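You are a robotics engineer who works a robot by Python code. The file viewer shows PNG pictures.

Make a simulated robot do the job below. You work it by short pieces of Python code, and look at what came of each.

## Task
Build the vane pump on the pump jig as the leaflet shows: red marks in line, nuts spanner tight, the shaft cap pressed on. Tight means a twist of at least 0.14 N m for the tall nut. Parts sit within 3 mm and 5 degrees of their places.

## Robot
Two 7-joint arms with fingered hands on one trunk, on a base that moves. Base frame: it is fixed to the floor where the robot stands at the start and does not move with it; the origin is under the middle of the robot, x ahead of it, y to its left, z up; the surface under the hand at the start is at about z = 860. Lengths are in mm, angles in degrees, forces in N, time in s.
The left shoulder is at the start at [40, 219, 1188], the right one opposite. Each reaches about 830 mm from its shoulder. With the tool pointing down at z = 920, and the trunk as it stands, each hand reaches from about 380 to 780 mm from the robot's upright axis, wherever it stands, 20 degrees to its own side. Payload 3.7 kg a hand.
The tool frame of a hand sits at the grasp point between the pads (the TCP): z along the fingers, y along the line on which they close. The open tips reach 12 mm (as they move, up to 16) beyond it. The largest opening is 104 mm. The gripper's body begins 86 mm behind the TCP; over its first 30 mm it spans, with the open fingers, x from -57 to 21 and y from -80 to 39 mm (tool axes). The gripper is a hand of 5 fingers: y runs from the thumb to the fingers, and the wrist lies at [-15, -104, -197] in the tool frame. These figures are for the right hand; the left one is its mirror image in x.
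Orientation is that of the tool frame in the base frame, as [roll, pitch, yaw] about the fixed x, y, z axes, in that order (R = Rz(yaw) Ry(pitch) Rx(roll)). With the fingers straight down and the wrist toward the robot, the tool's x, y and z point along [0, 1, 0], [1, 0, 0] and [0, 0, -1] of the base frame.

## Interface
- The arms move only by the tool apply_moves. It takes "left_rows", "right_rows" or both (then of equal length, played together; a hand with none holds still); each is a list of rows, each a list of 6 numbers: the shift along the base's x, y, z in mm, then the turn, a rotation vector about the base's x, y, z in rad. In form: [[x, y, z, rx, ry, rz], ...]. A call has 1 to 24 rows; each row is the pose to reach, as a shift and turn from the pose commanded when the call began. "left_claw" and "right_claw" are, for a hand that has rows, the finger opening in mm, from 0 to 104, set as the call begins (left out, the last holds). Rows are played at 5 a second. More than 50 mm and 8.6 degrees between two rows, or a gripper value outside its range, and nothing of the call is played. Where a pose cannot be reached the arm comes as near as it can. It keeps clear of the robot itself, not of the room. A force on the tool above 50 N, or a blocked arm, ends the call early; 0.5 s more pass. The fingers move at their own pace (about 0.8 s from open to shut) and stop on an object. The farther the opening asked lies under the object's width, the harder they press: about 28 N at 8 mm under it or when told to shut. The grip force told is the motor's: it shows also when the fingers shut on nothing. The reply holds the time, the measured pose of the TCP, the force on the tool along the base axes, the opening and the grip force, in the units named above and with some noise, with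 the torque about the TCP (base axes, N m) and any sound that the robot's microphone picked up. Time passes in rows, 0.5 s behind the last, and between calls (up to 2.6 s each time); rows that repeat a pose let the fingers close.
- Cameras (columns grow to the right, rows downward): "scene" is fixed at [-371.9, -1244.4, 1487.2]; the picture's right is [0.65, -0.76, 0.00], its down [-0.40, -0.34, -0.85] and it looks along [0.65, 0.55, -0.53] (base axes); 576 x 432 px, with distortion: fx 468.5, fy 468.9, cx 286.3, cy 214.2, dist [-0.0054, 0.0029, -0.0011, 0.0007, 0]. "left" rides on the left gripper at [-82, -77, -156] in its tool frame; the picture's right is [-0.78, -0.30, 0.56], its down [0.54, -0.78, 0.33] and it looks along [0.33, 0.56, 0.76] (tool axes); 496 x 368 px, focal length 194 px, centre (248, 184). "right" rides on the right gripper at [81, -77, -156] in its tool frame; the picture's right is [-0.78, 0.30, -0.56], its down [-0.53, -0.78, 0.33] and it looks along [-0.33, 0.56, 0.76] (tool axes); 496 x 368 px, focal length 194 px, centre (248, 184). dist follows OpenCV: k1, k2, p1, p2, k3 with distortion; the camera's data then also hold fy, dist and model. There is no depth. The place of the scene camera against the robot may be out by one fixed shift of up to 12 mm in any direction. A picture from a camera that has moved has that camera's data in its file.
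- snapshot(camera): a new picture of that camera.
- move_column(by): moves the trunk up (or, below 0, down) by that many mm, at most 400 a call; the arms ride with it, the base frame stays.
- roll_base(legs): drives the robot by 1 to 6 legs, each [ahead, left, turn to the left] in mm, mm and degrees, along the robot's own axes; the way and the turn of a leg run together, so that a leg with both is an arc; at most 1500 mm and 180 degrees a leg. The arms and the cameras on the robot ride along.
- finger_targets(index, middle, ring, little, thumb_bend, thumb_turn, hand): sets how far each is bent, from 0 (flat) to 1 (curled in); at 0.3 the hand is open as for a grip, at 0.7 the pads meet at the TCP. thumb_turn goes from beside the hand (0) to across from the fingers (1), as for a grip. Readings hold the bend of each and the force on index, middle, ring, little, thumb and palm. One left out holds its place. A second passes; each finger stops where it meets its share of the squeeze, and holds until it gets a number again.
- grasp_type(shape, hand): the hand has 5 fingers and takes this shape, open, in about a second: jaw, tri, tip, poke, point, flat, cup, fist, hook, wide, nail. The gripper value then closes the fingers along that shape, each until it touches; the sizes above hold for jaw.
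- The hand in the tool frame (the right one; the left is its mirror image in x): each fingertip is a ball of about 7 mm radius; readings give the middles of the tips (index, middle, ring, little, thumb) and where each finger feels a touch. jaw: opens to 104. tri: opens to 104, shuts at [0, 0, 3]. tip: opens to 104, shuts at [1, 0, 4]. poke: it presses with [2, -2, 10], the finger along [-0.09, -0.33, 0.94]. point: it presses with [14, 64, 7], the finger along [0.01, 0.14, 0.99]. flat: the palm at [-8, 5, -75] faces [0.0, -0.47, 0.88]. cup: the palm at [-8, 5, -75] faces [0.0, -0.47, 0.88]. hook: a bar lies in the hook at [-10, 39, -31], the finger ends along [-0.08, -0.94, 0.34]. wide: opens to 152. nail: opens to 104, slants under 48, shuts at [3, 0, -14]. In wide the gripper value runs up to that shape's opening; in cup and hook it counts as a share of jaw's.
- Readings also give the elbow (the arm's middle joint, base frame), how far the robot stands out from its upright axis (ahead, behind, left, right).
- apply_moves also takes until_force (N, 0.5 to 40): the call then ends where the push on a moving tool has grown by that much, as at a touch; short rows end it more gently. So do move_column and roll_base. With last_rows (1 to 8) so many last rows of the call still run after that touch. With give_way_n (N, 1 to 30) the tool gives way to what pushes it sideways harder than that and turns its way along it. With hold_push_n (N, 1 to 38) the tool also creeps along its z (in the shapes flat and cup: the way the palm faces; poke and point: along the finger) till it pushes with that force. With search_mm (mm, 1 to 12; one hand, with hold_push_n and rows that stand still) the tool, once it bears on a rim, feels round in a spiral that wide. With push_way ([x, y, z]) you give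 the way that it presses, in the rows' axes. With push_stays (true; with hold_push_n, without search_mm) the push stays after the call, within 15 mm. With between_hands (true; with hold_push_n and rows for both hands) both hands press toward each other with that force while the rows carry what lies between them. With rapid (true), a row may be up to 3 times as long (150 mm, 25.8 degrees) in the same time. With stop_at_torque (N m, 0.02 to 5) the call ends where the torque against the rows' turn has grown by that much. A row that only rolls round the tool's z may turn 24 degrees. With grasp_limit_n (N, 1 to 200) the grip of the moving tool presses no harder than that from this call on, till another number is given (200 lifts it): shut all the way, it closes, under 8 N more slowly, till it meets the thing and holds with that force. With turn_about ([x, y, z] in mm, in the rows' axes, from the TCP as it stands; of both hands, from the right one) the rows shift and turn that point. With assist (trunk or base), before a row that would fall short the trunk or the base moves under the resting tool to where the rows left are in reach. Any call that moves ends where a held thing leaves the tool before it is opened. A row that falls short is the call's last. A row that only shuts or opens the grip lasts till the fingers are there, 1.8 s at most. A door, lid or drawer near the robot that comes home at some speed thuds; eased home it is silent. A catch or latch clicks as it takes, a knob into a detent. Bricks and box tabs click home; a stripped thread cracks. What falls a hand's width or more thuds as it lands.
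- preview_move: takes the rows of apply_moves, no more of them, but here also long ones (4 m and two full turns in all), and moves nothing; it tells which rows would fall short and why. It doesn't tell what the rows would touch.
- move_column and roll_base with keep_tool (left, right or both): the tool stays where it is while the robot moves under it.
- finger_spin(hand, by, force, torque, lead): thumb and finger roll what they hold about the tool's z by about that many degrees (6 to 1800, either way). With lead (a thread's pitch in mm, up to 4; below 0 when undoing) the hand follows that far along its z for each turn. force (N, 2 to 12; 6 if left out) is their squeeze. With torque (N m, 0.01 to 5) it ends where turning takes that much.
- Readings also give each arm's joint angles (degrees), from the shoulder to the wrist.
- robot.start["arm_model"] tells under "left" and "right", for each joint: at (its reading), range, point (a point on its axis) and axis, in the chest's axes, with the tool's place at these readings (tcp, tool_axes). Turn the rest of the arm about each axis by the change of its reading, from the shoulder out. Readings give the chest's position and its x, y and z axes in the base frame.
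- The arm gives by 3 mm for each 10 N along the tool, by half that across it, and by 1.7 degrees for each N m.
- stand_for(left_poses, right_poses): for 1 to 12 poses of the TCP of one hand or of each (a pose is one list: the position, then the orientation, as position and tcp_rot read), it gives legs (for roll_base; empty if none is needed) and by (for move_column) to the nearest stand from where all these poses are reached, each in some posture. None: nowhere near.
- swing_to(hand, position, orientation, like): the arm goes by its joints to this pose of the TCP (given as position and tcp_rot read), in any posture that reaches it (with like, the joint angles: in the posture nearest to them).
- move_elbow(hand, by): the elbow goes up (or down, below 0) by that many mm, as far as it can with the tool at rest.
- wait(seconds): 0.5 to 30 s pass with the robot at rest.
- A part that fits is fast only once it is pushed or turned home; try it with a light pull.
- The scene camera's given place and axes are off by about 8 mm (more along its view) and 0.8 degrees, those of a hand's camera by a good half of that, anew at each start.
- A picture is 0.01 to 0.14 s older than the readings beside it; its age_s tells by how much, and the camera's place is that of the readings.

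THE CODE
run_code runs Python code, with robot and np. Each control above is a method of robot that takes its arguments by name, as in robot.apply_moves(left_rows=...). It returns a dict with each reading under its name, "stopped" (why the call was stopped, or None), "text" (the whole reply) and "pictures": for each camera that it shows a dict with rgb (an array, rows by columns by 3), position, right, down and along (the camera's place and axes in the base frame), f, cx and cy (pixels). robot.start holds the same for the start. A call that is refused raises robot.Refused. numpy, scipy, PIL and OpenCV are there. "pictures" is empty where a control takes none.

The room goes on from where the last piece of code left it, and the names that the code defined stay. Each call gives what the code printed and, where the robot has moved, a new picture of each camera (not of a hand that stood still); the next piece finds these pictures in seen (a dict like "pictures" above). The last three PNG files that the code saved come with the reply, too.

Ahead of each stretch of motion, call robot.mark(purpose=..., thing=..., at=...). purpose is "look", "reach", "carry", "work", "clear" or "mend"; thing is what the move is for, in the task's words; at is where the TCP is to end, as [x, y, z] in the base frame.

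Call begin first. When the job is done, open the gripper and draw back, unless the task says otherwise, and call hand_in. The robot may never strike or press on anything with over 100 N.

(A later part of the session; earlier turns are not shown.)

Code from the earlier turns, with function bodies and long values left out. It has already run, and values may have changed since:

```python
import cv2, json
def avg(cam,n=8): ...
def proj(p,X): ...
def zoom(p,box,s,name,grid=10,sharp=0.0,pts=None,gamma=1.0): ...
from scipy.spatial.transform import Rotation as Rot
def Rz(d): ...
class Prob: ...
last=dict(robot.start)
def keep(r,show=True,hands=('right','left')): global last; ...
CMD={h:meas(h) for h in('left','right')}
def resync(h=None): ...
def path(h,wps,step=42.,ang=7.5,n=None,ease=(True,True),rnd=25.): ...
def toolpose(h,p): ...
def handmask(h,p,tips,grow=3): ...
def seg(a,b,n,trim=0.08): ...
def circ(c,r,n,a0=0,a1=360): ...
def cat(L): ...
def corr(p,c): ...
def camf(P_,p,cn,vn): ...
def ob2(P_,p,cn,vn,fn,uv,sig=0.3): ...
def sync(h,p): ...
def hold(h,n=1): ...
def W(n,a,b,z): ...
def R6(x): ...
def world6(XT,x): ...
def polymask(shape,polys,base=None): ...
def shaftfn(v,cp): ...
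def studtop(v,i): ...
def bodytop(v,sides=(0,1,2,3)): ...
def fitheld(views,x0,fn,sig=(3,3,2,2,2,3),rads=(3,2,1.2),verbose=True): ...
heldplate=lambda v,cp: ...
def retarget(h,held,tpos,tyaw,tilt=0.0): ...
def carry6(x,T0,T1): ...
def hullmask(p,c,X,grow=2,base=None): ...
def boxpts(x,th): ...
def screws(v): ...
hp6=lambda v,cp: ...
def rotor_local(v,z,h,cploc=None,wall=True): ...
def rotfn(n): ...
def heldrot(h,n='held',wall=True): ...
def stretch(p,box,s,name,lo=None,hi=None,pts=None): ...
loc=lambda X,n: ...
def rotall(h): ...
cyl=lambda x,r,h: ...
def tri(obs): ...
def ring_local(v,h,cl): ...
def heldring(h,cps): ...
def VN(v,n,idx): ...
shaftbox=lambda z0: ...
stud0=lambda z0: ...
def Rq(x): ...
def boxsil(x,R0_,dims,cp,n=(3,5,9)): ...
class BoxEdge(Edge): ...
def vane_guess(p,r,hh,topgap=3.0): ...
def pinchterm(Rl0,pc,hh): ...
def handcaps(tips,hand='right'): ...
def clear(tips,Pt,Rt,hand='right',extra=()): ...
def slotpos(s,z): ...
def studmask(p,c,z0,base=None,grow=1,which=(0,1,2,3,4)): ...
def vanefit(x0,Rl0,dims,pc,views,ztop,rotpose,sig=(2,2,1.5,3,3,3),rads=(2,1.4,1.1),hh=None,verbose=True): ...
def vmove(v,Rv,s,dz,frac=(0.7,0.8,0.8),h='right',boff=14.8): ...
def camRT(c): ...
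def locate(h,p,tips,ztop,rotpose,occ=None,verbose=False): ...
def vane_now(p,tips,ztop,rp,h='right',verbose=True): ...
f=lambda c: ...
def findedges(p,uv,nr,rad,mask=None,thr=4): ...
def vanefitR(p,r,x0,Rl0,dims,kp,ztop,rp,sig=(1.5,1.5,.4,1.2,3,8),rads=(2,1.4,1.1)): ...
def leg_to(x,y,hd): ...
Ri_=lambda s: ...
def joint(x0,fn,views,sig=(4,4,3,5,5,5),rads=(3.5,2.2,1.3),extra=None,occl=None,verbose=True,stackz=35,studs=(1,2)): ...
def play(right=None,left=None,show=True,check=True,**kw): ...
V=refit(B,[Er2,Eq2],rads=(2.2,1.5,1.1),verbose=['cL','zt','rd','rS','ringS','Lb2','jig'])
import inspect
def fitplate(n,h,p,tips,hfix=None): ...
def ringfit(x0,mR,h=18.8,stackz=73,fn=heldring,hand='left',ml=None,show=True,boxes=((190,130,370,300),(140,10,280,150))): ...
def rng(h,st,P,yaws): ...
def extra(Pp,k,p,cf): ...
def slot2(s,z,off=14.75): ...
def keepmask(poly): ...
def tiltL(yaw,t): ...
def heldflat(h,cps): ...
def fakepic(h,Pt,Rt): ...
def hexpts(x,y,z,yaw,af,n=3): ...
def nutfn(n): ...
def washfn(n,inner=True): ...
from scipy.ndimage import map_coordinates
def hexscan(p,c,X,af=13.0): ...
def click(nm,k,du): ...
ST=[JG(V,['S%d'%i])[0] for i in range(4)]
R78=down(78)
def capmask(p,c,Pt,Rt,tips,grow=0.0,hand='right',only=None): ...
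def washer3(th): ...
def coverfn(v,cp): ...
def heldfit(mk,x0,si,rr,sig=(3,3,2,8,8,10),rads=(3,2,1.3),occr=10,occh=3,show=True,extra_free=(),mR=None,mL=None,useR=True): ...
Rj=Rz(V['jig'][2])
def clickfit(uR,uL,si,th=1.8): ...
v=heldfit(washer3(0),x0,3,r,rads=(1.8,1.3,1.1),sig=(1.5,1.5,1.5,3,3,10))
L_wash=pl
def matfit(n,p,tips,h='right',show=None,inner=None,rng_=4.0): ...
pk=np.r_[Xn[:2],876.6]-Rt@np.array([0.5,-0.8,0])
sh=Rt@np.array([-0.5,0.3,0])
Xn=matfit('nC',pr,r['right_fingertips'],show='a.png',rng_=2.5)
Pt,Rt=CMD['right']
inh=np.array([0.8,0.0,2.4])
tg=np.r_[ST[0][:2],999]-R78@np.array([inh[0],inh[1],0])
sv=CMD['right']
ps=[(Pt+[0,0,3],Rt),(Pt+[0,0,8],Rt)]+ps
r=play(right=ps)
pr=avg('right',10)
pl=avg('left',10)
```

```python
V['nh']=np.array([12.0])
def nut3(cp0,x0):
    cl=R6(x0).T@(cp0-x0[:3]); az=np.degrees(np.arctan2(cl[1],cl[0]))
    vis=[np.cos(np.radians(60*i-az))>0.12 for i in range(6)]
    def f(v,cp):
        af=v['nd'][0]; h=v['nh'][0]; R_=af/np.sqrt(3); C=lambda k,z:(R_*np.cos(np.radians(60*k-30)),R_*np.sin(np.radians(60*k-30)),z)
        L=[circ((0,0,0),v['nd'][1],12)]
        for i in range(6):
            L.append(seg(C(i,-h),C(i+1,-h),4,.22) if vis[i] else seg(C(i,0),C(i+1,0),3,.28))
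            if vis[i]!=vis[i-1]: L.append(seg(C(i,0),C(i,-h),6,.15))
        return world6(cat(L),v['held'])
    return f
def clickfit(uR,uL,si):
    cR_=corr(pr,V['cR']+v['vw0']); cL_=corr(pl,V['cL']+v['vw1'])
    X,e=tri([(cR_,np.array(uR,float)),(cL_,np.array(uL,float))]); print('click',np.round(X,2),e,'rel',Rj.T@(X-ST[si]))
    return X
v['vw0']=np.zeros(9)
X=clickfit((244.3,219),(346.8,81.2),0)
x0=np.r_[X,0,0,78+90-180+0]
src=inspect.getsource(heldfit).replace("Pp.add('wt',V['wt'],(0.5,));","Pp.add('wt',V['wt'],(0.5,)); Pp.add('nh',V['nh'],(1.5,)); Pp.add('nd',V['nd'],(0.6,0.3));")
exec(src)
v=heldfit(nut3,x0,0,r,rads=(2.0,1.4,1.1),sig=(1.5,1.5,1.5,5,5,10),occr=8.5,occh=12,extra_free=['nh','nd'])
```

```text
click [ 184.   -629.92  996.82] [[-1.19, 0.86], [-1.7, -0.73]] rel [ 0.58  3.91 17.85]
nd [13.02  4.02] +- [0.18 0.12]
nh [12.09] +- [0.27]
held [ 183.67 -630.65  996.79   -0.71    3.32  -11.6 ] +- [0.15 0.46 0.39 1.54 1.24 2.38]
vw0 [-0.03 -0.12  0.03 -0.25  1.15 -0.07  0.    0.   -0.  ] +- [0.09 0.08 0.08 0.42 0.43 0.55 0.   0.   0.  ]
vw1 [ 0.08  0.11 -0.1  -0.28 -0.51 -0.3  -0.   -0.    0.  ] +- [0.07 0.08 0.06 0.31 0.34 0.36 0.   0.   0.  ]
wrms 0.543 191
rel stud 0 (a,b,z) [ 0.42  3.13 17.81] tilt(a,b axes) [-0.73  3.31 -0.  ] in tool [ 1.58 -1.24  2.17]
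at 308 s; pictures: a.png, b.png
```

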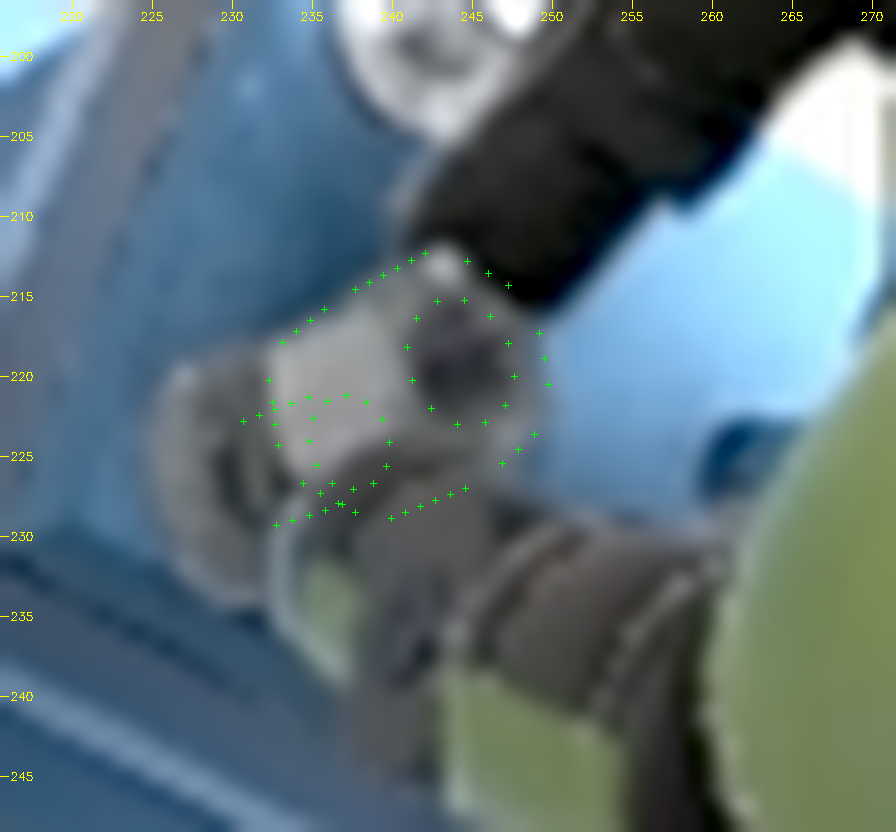

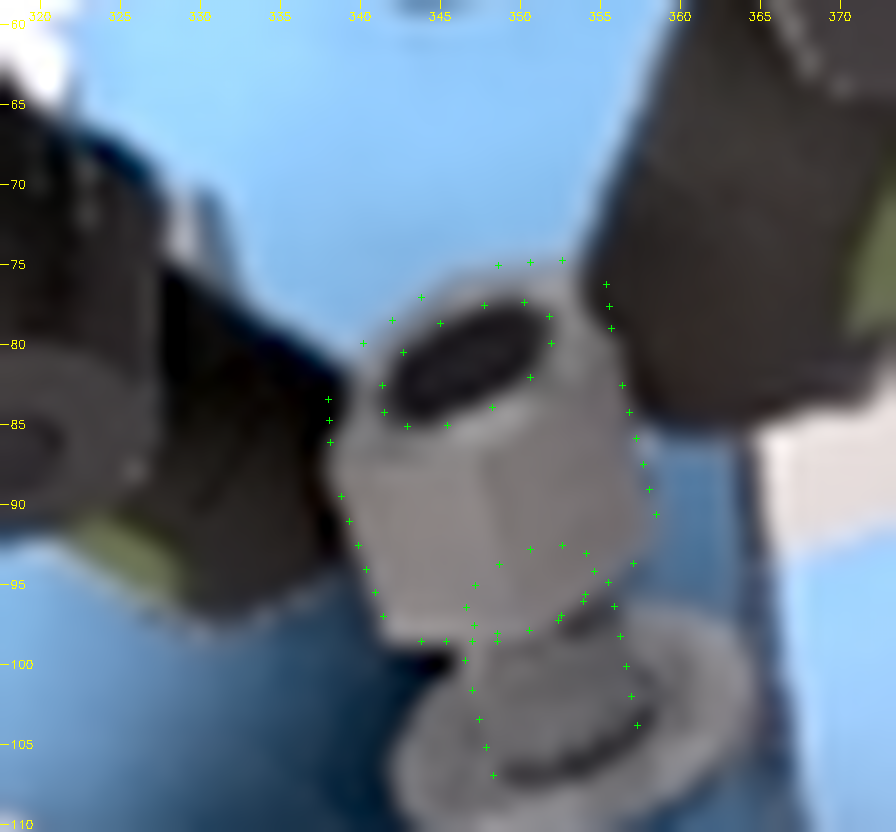

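```python
V['nd']=np.array([13.0,4.05]); V['nh']=np.array([12.0])
def nutmove(v,si,dz,gain=0.75,tilt=0.5):
    x=v['held']; hb=x[:3]+R6(x)@np.array([0,0,-12.]); print('nut bottom rel',Rj.T@(hb-ST[si]))
    w=Rot.from_matrix(R6(x)@Rz(x[5]).T).as_rotvec(); dR=Rot.from_rotvec(-w*tilt).as_matrix(); P0,R0_=CMD['right']
    d=ST[si]+[0,0,dz]-hb; d[:2]*=gain
    return hb+d+dR@(P0-hb),dR@R0_
def nutnow(si,held,T0,**k):
    x0=carry6(held,T0,toolpose('right',pr))
    v=heldfit(nut3,x0,si,r,rads=(2.0,1.4,1.1),sig=(1.5,1.5,1.5,2,2,3),occr=8.5,occh=12,**k)
    x=v['held']; print('nut bottom rel',Rj.T@(x[:3]+R6(x)@np.array([0,0,-12.])-ST[si])); return v
sync('right',pr); T0=CMD['right']; tp,tR=nutmove(v,0,2.0)
r=play(right=[(np.r_[tp[:2],T0[0][2]-1],tR),(tp,tR)])
pr=avg('right',8); pl=avg('left',8); v=nutnow(0,v['held'],T0)
```

```text
sync right [ 184.56 -632.45  998.96] [179.73   0.01  78.29]
nut bottom rel [-0.28  2.97  5.83]
t 308.5 stopped: None
  right [181.3, -635.7, 995.8] [178.6, -0.1, 78.3] F [0.7, -0.2, 0.6] T [-0.01, 0.02, 0.01] w 10.2 g 7.7 ff [5.8, 0.1, 0.0, 0.0, 5.8, 0.1]
  >> right joints allow a turn about the tool's z of: [90.0, -240.0]
held [ 181.29 -633.64  993.21   -0.59    2.1   -12.35] +- [0.15 0.38 0.34 1.1  1.06 1.83]
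vw0 [ 0.08 -0.1   0.06  0.01  0.09  0.44  0.    0.    0.  ] +- [0.09 0.08 0.08 0.41 0.42 0.53 0.   0.   0.  ]
vw1 [ 0.05  0.08 -0.08 -0.03 -0.7  -0.36 -0.   -0.    0.  ] +- [0.07 0.08 0.06 0.31 0.33 0.35 0.   0.   0.  ]
wrms 0.544 195
rel stud 0 (a,b,z) [-1.29 -0.3  14.23] tilt(a,b axes) [-0.58  2.1  -0.  ] in tool [2.   0.06 1.89]
nut bottom rel [-1.73 -0.42  2.24]
at 309 s; pictures: scene, right, a.png, b.png
```

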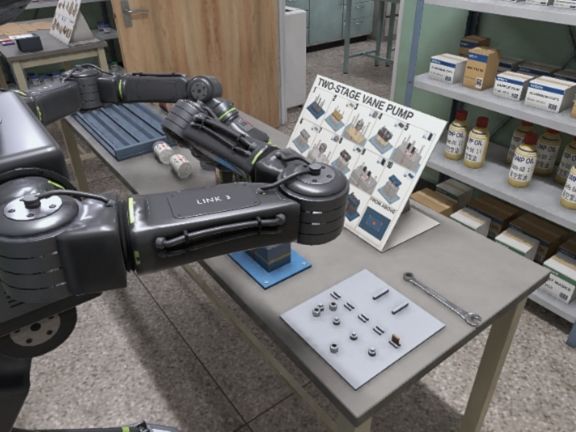

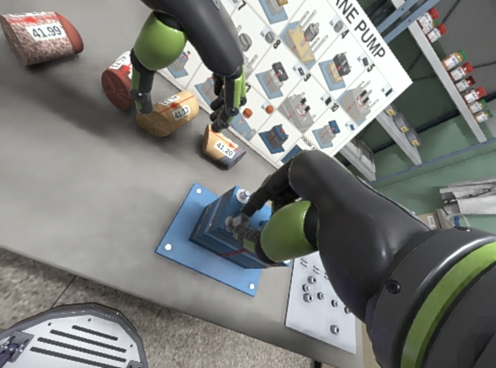

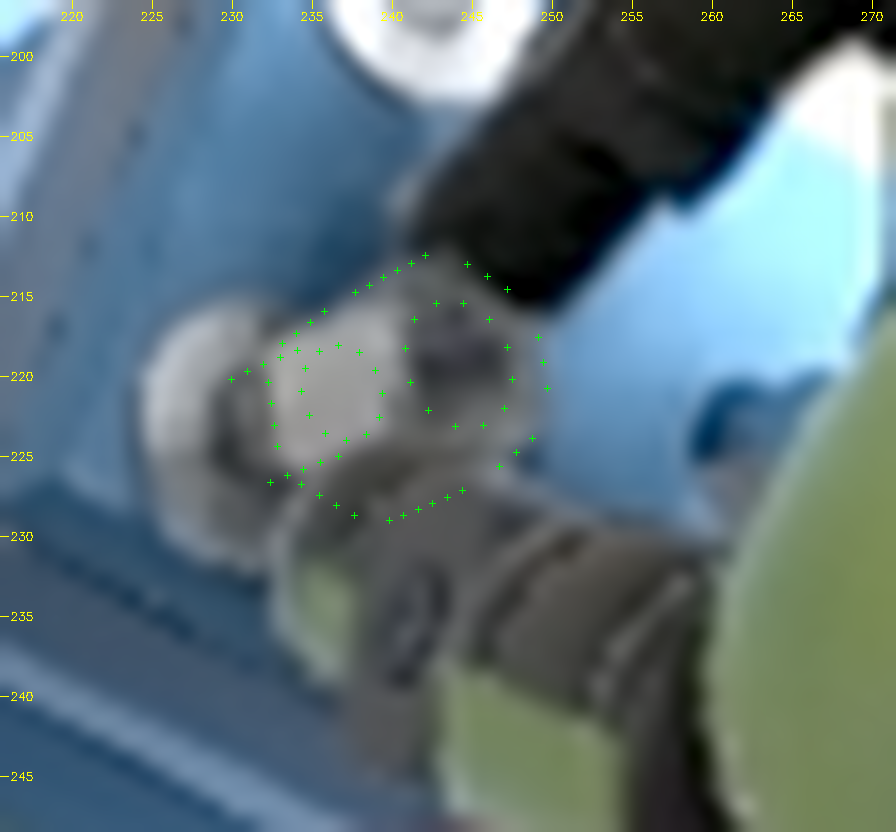

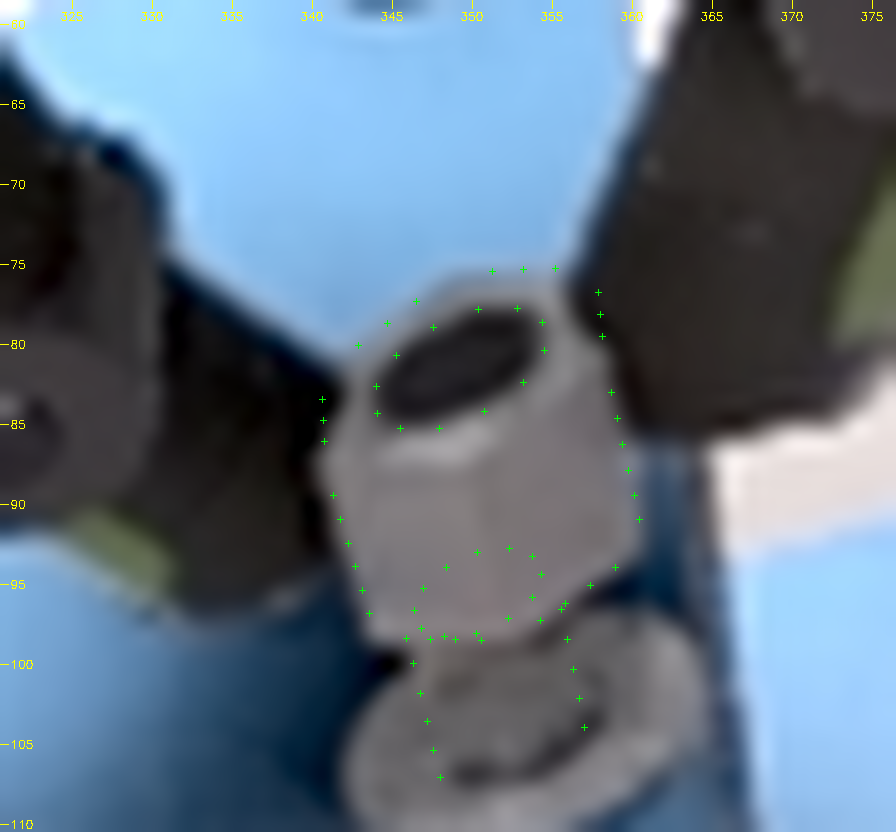

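```python
sync('right',pr); T0=CMD['right']; tp,tR=nutmove(v,0,1.2,gain=0.65,tilt=0)
r=play(right=[(T0[0]+(tp-T0[0])*0.5,tR),(tp,tR)])
pr=avg('right',8); pl=avg('left',8); v=nutnow(0,v['held'],T0,show=False)
```

```text
sync right [ 180.77 -635.57  995.09] [178.49  -0.14  78.26]
nut bottom rel [-1.73 -0.42  2.24]
t 309.2 stopped: None
  right [183.3, -634.9, 995.6] [178.2, -0.5, 78.3] F [0.1, 0.6, 0.1] T [0.04, -0.03, -0.03] w 9.4 g 6.9 ff [6.0, 0.1, 0.1, 0.0, 6.0, 0.0]
  >> right joints allow a turn about the tool's z of: [90.0, -240.0]
held [ 183.09 -632.46  992.86   -0.47   -0.05  -12.25] +- [0.15 0.37 0.33 1.13 0.84 1.52]
vw0 [-0.02 -0.08  0.06  0.38  0.68 -0.6  -0.    0.   -0.  ] +- [0.09 0.08 0.08 0.41 0.42 0.53 0.   0.   0.  ]
vw1 [ 0.06  0.09 -0.09 -0.13 -0.62 -0.36 -0.   -0.    0.  ] +- [0.07 0.08 0.06 0.31 0.33 0.36 0.   0.   0.  ]
wrms 0.511 190
rel stud 0 (a,b,z) [ 0.22  1.23 13.88] tilt(a,b axes) [-0.47 -0.05 -0.  ] in tool [ 2.01 -1.06  1.06]
nut bottom rel [0.23 1.13 1.88]
at 309 s; pictures: scene
```

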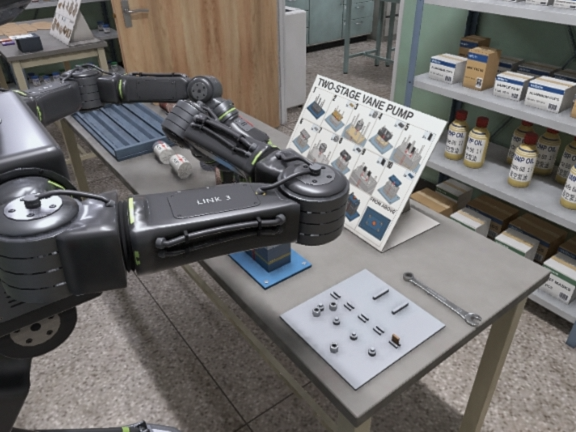

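```python
sync('right',pr); T0=CMD['right']; Pt,Rt=T0; sh=Rj@np.array([0,-0.45,0])
r=play(right=[(Pt+sh+[0,0,-z],Rt) for z in (0.7,2,3.3,4.6,6)],until_force=2.5); print(r['right_fingertips'],r.get('right_touch'))
pr=avg('right',8); pl=avg('left',8); v=nutnow(0,v['held'],T0)
```

```text
sync right [ 183.68 -634.64  993.94] [178.16  -0.51  78.29]
t 310.6 stopped: None
  right [182.4, -635.9, 989.9] [178.4, -0.5, 78.2] F [-0.1, -0.1, 0.3] T [-0.02, 0.0, -0.02] w 9.4 g 7.2 ff [6.2, 0.1, 0.1, 0.1, 6.0, 0.0]
  >> right joints allow a turn about the tool's z of: [90.0, -240.0]
[[1.6, 10.9, 3.8], [-9.2, -2.3, -59.4], [-24.7, -4.3, -66.9], [-36.5, -6.0, -70.7], [0.3, -12.3, 3.2]] [[-0.1, 7.4, 4.4], None, None, None, [1.0, -5.8, 3.1]]
held [ 182.17 -633.59  986.52   -0.57   -0.53  -14.73] +- [0.15 0.39 0.37 1.12 1.04 1.84]
vw0 [ 0.01 -0.08  0.12 -0.34  0.4  -0.16 -0.    0.    0.  ] +- [0.09 0.09 0.08 0.42 0.43 0.53 0.   0.   0.  ]
vw1 [ 0.03  0.11 -0.09  0.01 -0.78  0.08 -0.   -0.    0.  ] +- [0.07 0.08 0.06 0.32 0.34 0.38 0.   0.   0.  ]
wrms 0.579 177
rel stud 0 (a,b,z) [-0.44 -0.07  7.54] tilt(a,b axes) [-0.6 -0.5  0. ] in tool [ 1.81 -0.82  2.62]
nut bottom rel [-0.34 -0.2  -4.46]
at 311 s; pictures: scene, right, a.png, b.png
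```

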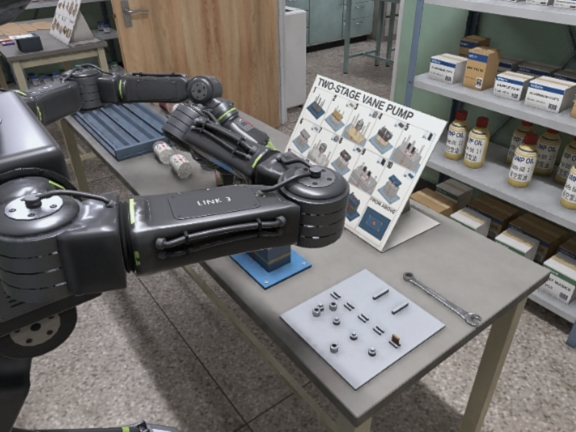

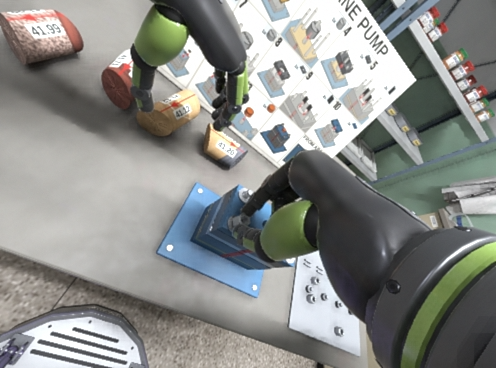

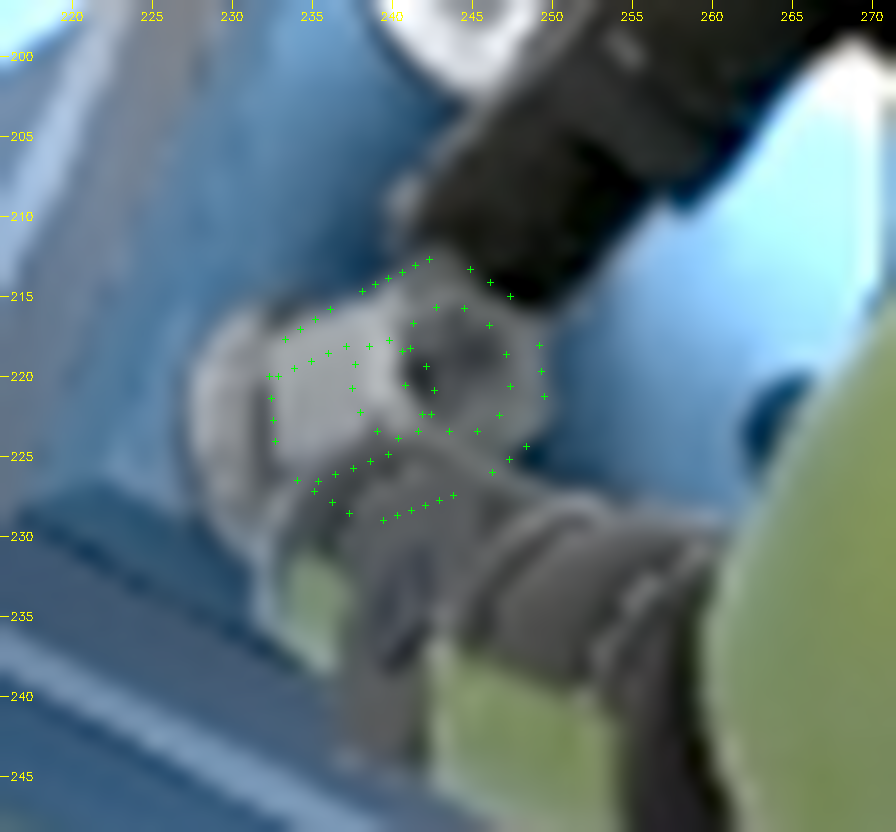

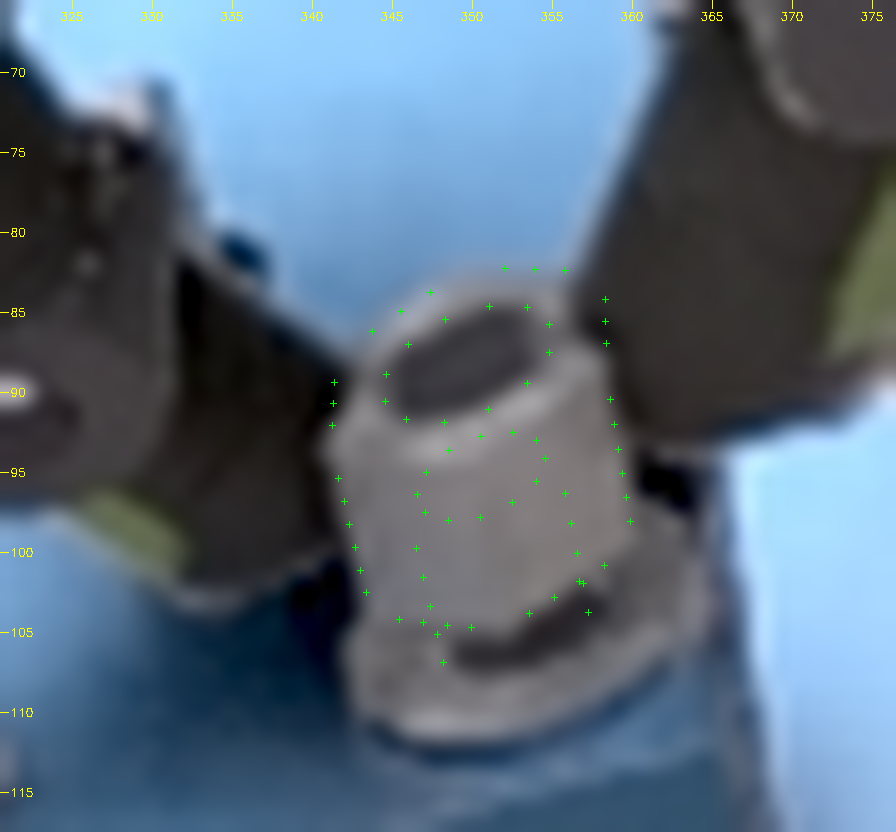

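```python
sync('right',pr); T0=CMD['right']; Pt,Rt=T0
r=play(right=[(Pt+[0,0,-z],Rt) for z in (1,2.2,3.4,4.6,6)],until_force=2.5); print(r['right_fingertips'],r.get('right_touch')); print(r['text'][-400:])
pr=avg('right',8); pl=avg('left',8); v=nutnow(0,v['held'],T0)
```

```text
sync right [ 182.53 -635.53  989.15] [178.29  -0.44  78.31]
t 312.1 stopped: stopped in row 5 (right hand): the force on the tool changed by as much as was asked; the commanded pose now lies on the row's line, as far along as the tool got
  right [183.9, -635.6, 986.6] [178.2, -0.4, 78.4] F [0.0, -0.2, 2.1] T [-0.04, 0.01, -0.03] w 9.7 g 7.8 ff [6.1, 0.1, 0.0, 0.1, 6.5, 0.0]
  >> right joints allow a turn about the tool's z of: [90.0, -240.0] | stopped in row 5 (right hand): the force on the tool changed by as much as was asked; the commanded pose now lies on the row's line, as far along as the tool got
[[1.6, 10.9, 3.8], [-9.2, -2.3, -59.4], [-24.7, -4.3, -66.9], [-36.5, -6.0, -70.7], [-0.3, -11.8, 3.0]] [[1.2, 7.1, 3.7], None, None, None, [0.1, -6.6, 3.0]]
 up): [-416.0, 55.0]
robot x, y, heading: [-232.9, -553.6, -12.8]
stands out: [581.0, 332.0, 513.0, 363.0]
chest position: [-230.1, -548.0, 1178.9]
chest axes: [[0.9757, -0.2189, -0.0024], [0.2189, 0.9757, -0.0008], [0.0025, 0.0002, 1.0]]
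stopped in row 5 (right hand): the force on the tool changed by as much as was asked; the commanded pose now lies on the row's line, as far along as the tool got
held [ 182.56 -634.05  984.9    -1.36   -0.49  -12.57] +- [0.16 0.43 0.4  1.23 0.89 1.54]
vw0 [-0.03 -0.13  0.1  -0.93  0.79  0.01 -0.    0.   -0.  ] +- [0.09 0.09 0.08 0.43 0.45 0.53 0.   0.   0.  ]
vw1 [ 0.03  0.08 -0.14 -0.07 -0.67 -0.22 -0.   -0.    0.  ] +- [0.07 0.08 0.06 0.32 0.34 0.41 0.   0.   0.  ]
wrms 0.564 180
rel stud 0 (a,b,z) [ 0.04 -0.43  5.93] tilt(a,b axes) [-1.37 -0.48  0.  ] in tool [ 1.65 -0.87  2.71]
nut bottom rel [ 0.14 -0.72 -6.07]
at 312 s; pictures: scene, a.png, b.png
```

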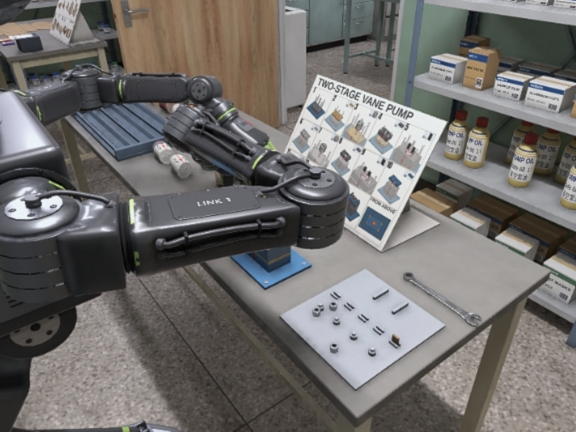

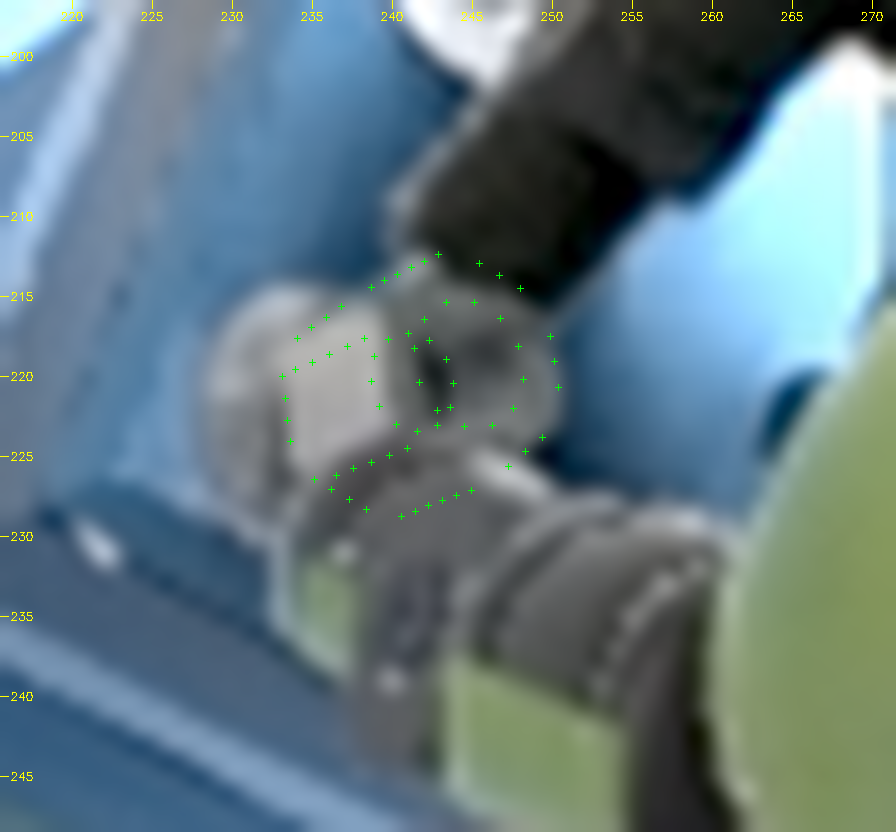

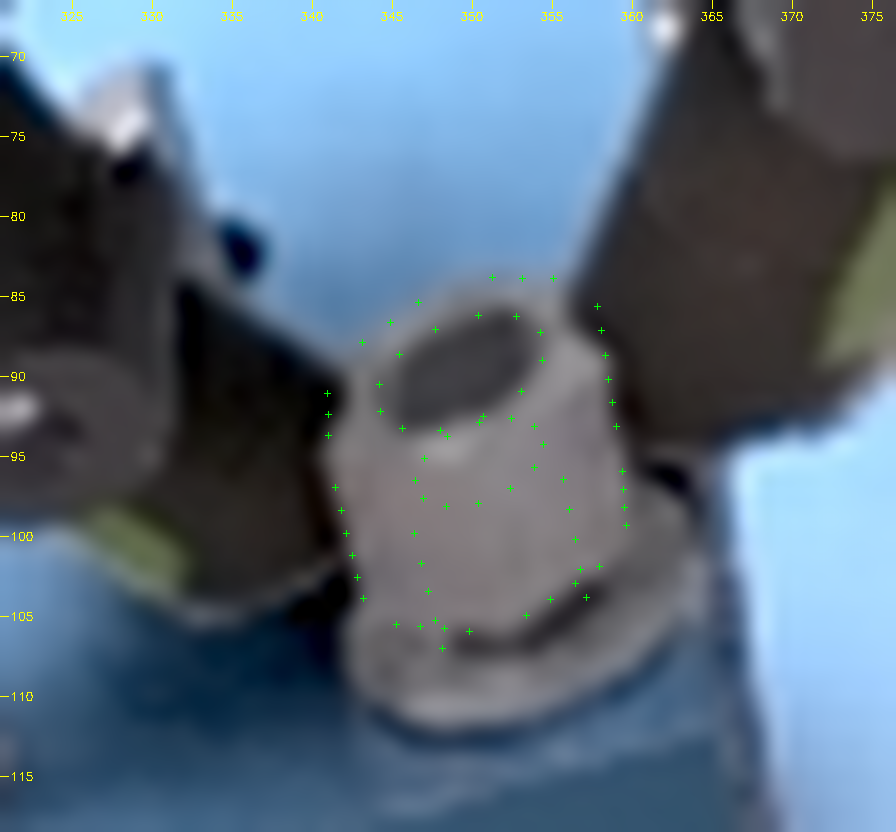

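```python
robot.mark(purpose='work',thing='nut',at=[float(ST[0][0]),float(ST[0][1]),979.])
z_before=v['held'][2]; T0=toolpose('right',pr)
r=keep(robot.finger_spin(hand='right',by=360,force=6,lead=2.5),hands=('right',)); resync('right')
print([l for l in r['text'].split('\n') if not l.startswith(('left_','right_','clock','trunk travel','robot x','stands out','chest '))]); print(r['right_fingertips'],r['right_shape'])
pr=avg('right',8); pl=avg('left',8); print(toolpose('right',pr)[0]-T0[0])
stretch(pr,(216,196,272,248),16,'a.png'); stretch(pl,(322,62,382,122),15,'b.png')
```

```text
t 328.8 stopped: None
  right [182.3, -635.2, 984.0] [178.2, -0.5, 78.4] F [0.7, -0.4, 0.6] T [-0.02, -0.02, 0.01] w 16.8 g 0.1 ff [0.0, 0.0, 0.0, 0.0, 0.0, 0.0]
['fingers rolled: 364.0', 'strokes: 8']
[[5.7, 14.8, 4.1], [-9.4, -2.1, -50.4], [-25.4, -4.7, -58.9], [-36.7, -7.2, -65.0], [-5.0, -15.9, 3.0]] tip
[-1.74  0.33 -3.18]
at 329 s; pictures: scene, right, a.png, b.png
```

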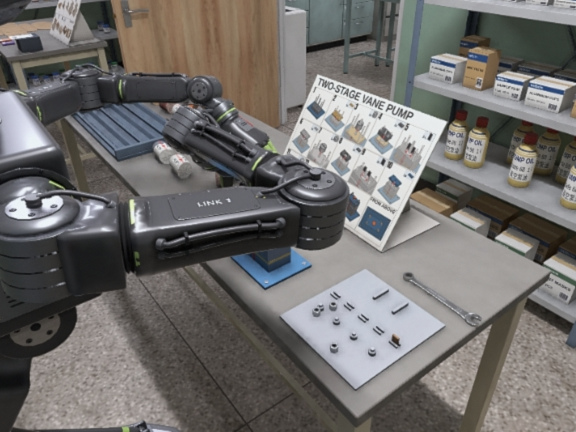

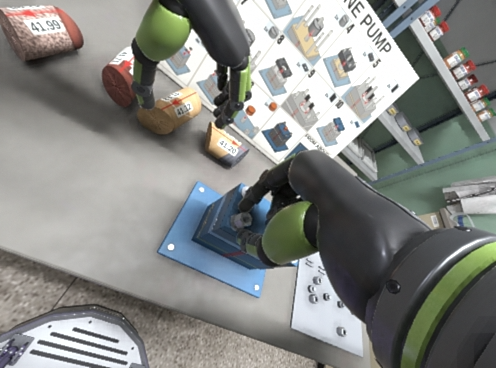

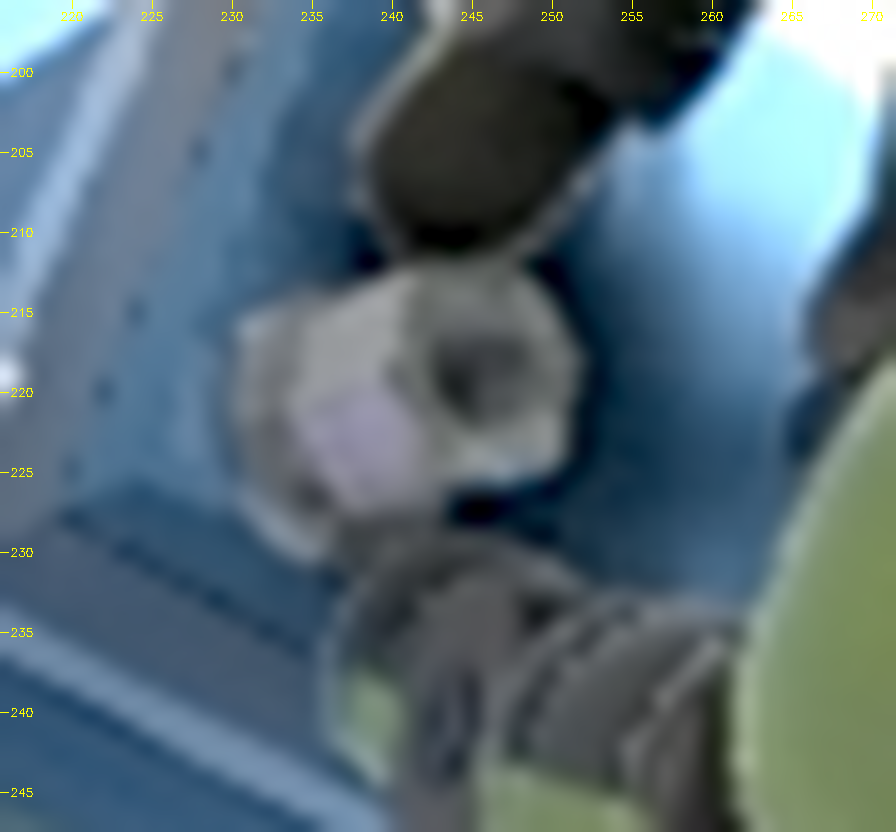

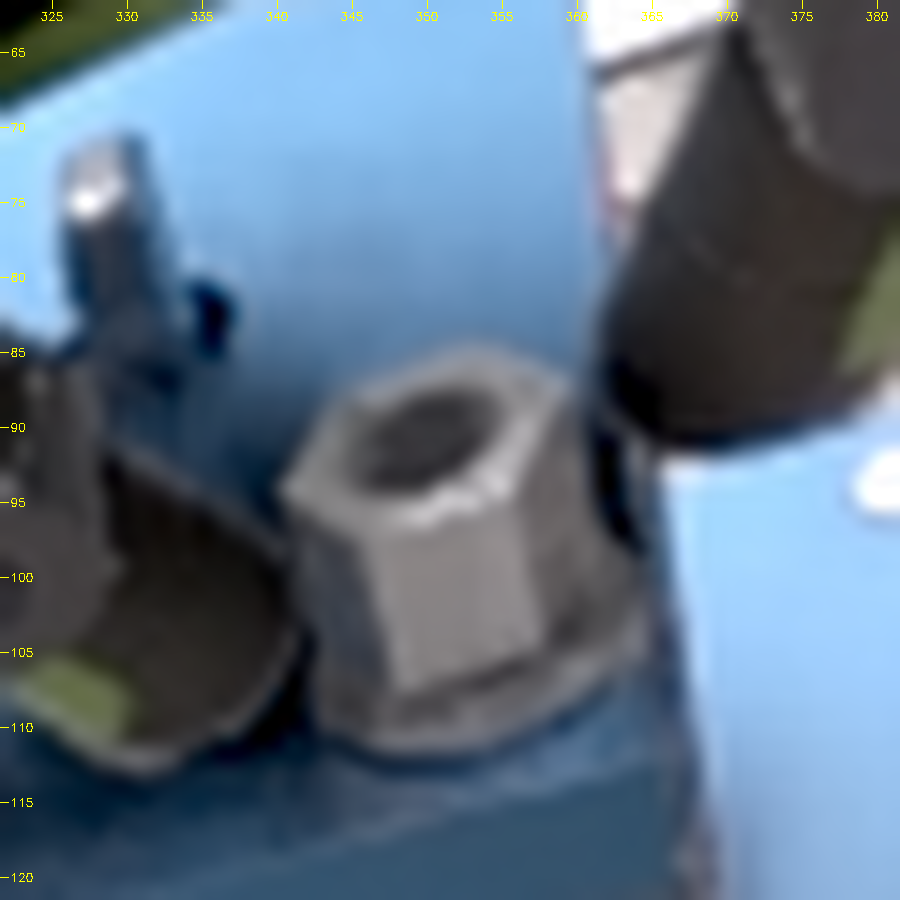

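```python
def nutscan(si,zs,views=None,yaws_=range(0,60,2),tips=None,hand_occ=True):
    """score upright nut on stud si over height and turn; uses the camera corrections of the last fit"""
    Pt,Rt=toolpose('right',pr); tips=last['right_fingertips']; out=[]; D=[]
    for k,(h,p) in enumerate([('right',pr),('left',pl)]):
        if views and h not in views: continue
        c=corr(p,V['cR' if h=='right' else 'cL']+v['vw%d'%k])
        m=handmask(h,p,tips,0) if h=='right' else capmask(p,c,Pt,Rt,tips,-0.5)
        D.append((c,cv2.GaussianBlur(p['rgbf'],(0,0),0.5),m))
    for z in zs:
        for yw in yaws_:
            x=np.r_[ST[si][:2],z,0,0,yw]; s=0
            for c,g,m in D:
                X,Tn=nut3(c['position'],x)({**V,'held':x},None); uv=proj(c,X); t=proj(c,X+0.2*Tn)-uv; t/=np.linalg.norm(t,axis=1)[:,None]; n=np.c_[-t[:,1],t[:,0]]*0.8
                d=np.linalg.norm([map_coordinates(g[...,j],(uv+n)[:,::-1].T,order=1)-map_coordinates(g[...,j],(uv-n)[:,::-1].T,order=1) for j in range(3)],axis=0)
                ok=map_coordinates(m,uv[:,::-1].T,order=0)==0; s+=(np.sqrt(d)*ok).sum()/max(ok.sum(),1)
            out.append((s,z,yw))
    out.sort(reverse=True); return out[0]
def nuton(si,z0,dz=2.5,show=True):
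    global v
    x=np.r_[ST[si][:2],z0,0,0,0]
    import io,contextlib
    with contextlib.redirect_stdout(io.StringIO()): v=heldfit(lambda cp,x0:(lambda v,cp:world6(circ((0,0,0),4.05,3),v['held'])),x,si,last,sig=(.01,.01,.01,.01,.01,.01),rads=(2,1.3),occr=9,occh=13,show=False)
    s,z,yw=nutscan(si,np.arange(z0-dz,z0+dz+.01,0.4)); print('scan',round(s,2),round(z,1),yw)
    v=heldfit(nut3,np.r_[ST[si][:2],z,0,0,yw],si,last,sig=(.4,.4,1,.7,.7,5),rads=(1.3,1.1),occr=8.5,occh=12,show=show)
    print('nut top',round(v['held'][2],2),'yaw',round(v['held'][5]%60,1)); return v['held']
hN=nuton(0,983.5); print(z_before-hN[2])
```

```text
scan 12.07 983.8 22
held [ 182.52 -633.3   984.35   -0.18    0.07   21.66] +- [0.13 0.27 0.3  0.62 0.57 2.29]
vw0 [ 0.06 -0.07  0.04 -0.83 -0.09  0.48  0.    0.    0.  ] +- [0.08 0.08 0.08 0.38 0.4  0.5  0.   0.   0.  ]
vw1 [-0.01  0.1  -0.13 -0.18 -0.97 -0.14 -0.   -0.    0.  ] +- [0.08 0.08 0.06 0.32 0.36 0.41 0.   0.   0.  ]
wrms 0.525 192
rel stud 0 (a,b,z) [-0.16  0.29  5.38] tilt(a,b axes) [-0.19 -0.04 -0.  ] in tool [2.42 0.79 0.14]
nut top 984.35 yaw 21.7
0.549008714114052
at 329 s; pictures: a.png, b.png
```

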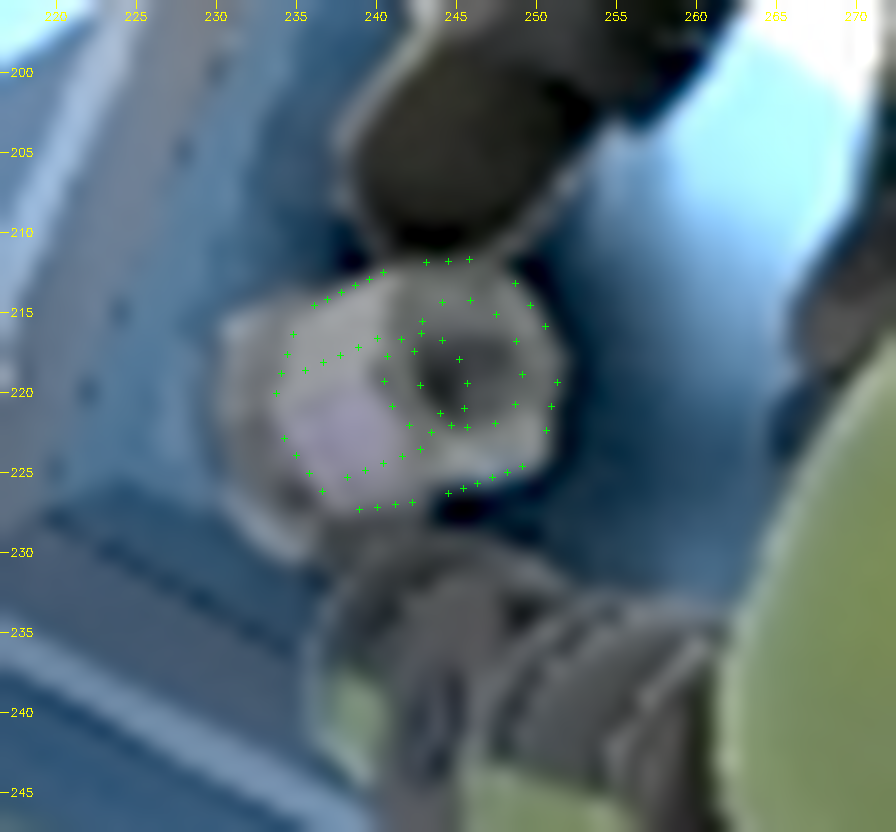

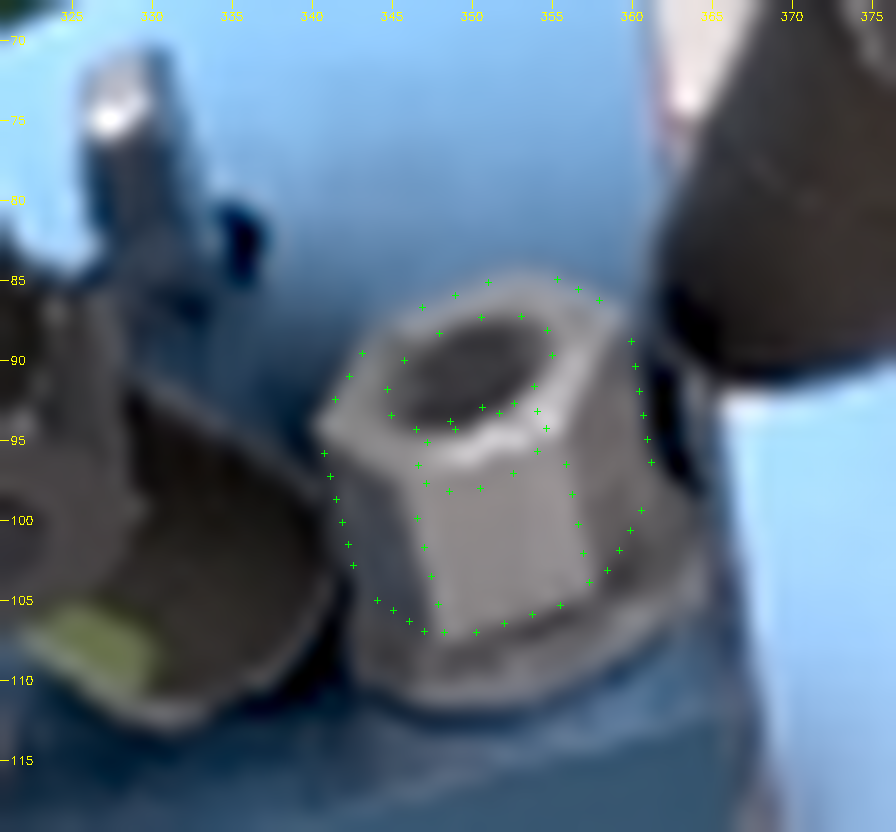

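```python
Pp=Prob(); Pp.v=dict(V); Pp.add('cov',V['cov'],(1,1,4,.1,.1,1)); Pp.add('wz',np.array([966.]),(4,)); es=[]
for i in range(4): Pp.add('wo%d'%i,np.zeros(2),(0.6,0.6))
cf=camf(Pp,L_wash,'cL','vw1'); Pp.pr['vw1']=(np.zeros(9),np.array([.12,.12,.12,.9,.9,.9,1e-3,1e-3,1e-3])); c=corr(L_wash,V['cL']); hm=handmask('left',L_wash,last['left_fingertips'],3)
def wfn(v,cp): return cat([circ(np.r_[ST[i][:2]+v['wo%d'%i],v['wz'][0]],9.19,16) for i in range(4)])
X=np.r_[wfn(Pp.v,None)[0],coverfn(Pp.v,None)[0],cat([studtop(V,i) for i in range(4)])[0],screws(V)[0]]
zoom(L_wash,(295,30,385,135),10,'a.png',pts=proj(corr(L_wash,V['cL']+v['vw1']),X))
```

```text
at 329 s; pictures: a.png
```

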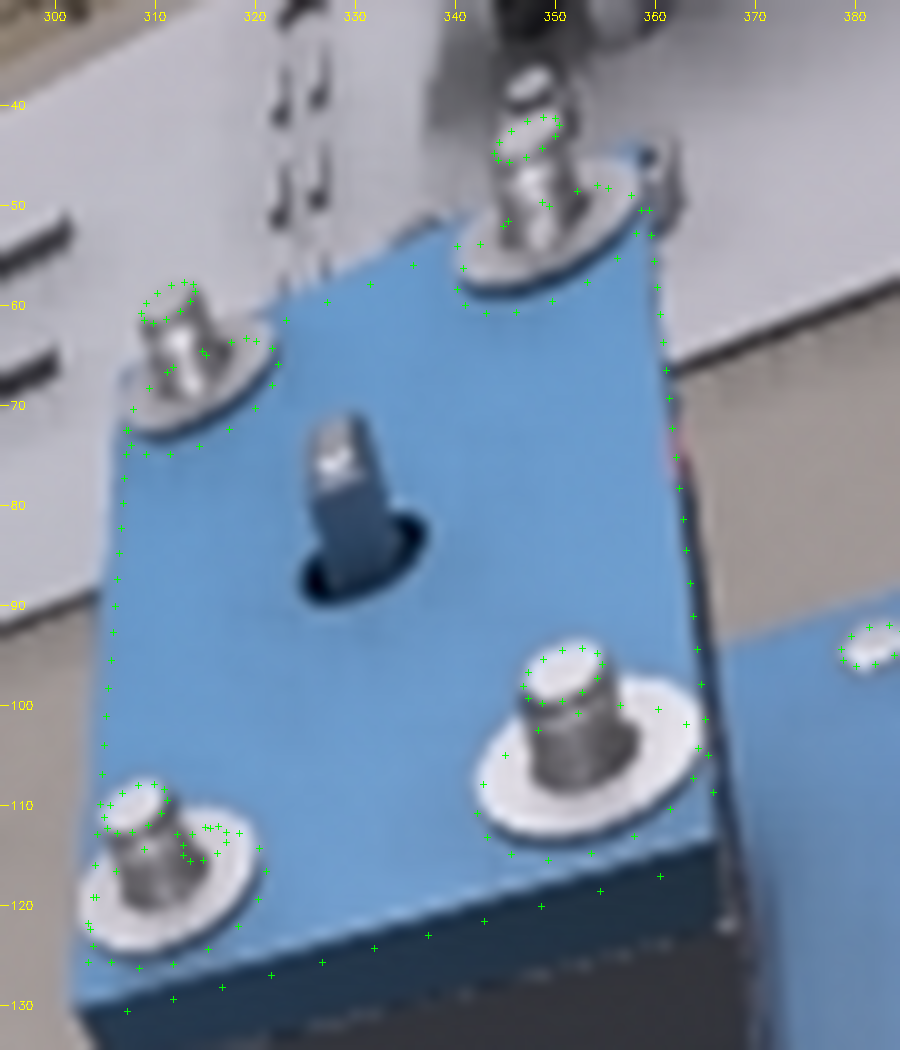

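```python
import inspect
pl=avg('left',8); pr=avg('right',8)
zoom(pl,(270,10,400,140),7,'a.png',gamma=0.8)
zoom(pr,(150,90,350,290),4,'b.png',gamma=0.8)
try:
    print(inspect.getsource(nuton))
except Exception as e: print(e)
import dis
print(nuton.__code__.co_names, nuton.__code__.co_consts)
print(type(Pp), Pp.__dict__.keys() if hasattr(Pp,'__dict__') else '')
```

```text
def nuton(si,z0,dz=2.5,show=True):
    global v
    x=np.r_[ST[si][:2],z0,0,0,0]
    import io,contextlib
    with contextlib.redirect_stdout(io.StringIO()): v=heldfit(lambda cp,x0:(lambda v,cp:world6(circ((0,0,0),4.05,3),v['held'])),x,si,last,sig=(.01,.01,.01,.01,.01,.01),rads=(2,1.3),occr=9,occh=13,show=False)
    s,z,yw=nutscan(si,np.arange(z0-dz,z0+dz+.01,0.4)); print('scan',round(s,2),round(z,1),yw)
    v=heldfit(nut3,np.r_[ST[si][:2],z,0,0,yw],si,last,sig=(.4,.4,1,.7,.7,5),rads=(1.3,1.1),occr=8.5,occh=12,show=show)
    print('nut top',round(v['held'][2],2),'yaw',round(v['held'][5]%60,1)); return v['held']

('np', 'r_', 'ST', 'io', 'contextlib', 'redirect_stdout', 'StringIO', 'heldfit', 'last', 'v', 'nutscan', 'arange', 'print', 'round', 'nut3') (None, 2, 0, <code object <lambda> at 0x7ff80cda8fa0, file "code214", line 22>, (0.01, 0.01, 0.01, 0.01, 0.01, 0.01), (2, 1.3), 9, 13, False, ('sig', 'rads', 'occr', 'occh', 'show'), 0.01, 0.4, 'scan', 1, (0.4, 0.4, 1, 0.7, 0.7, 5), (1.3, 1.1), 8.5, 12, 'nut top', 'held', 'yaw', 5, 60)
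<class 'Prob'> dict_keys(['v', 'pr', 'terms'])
at 329 s; pictures: a.png, b.png
```

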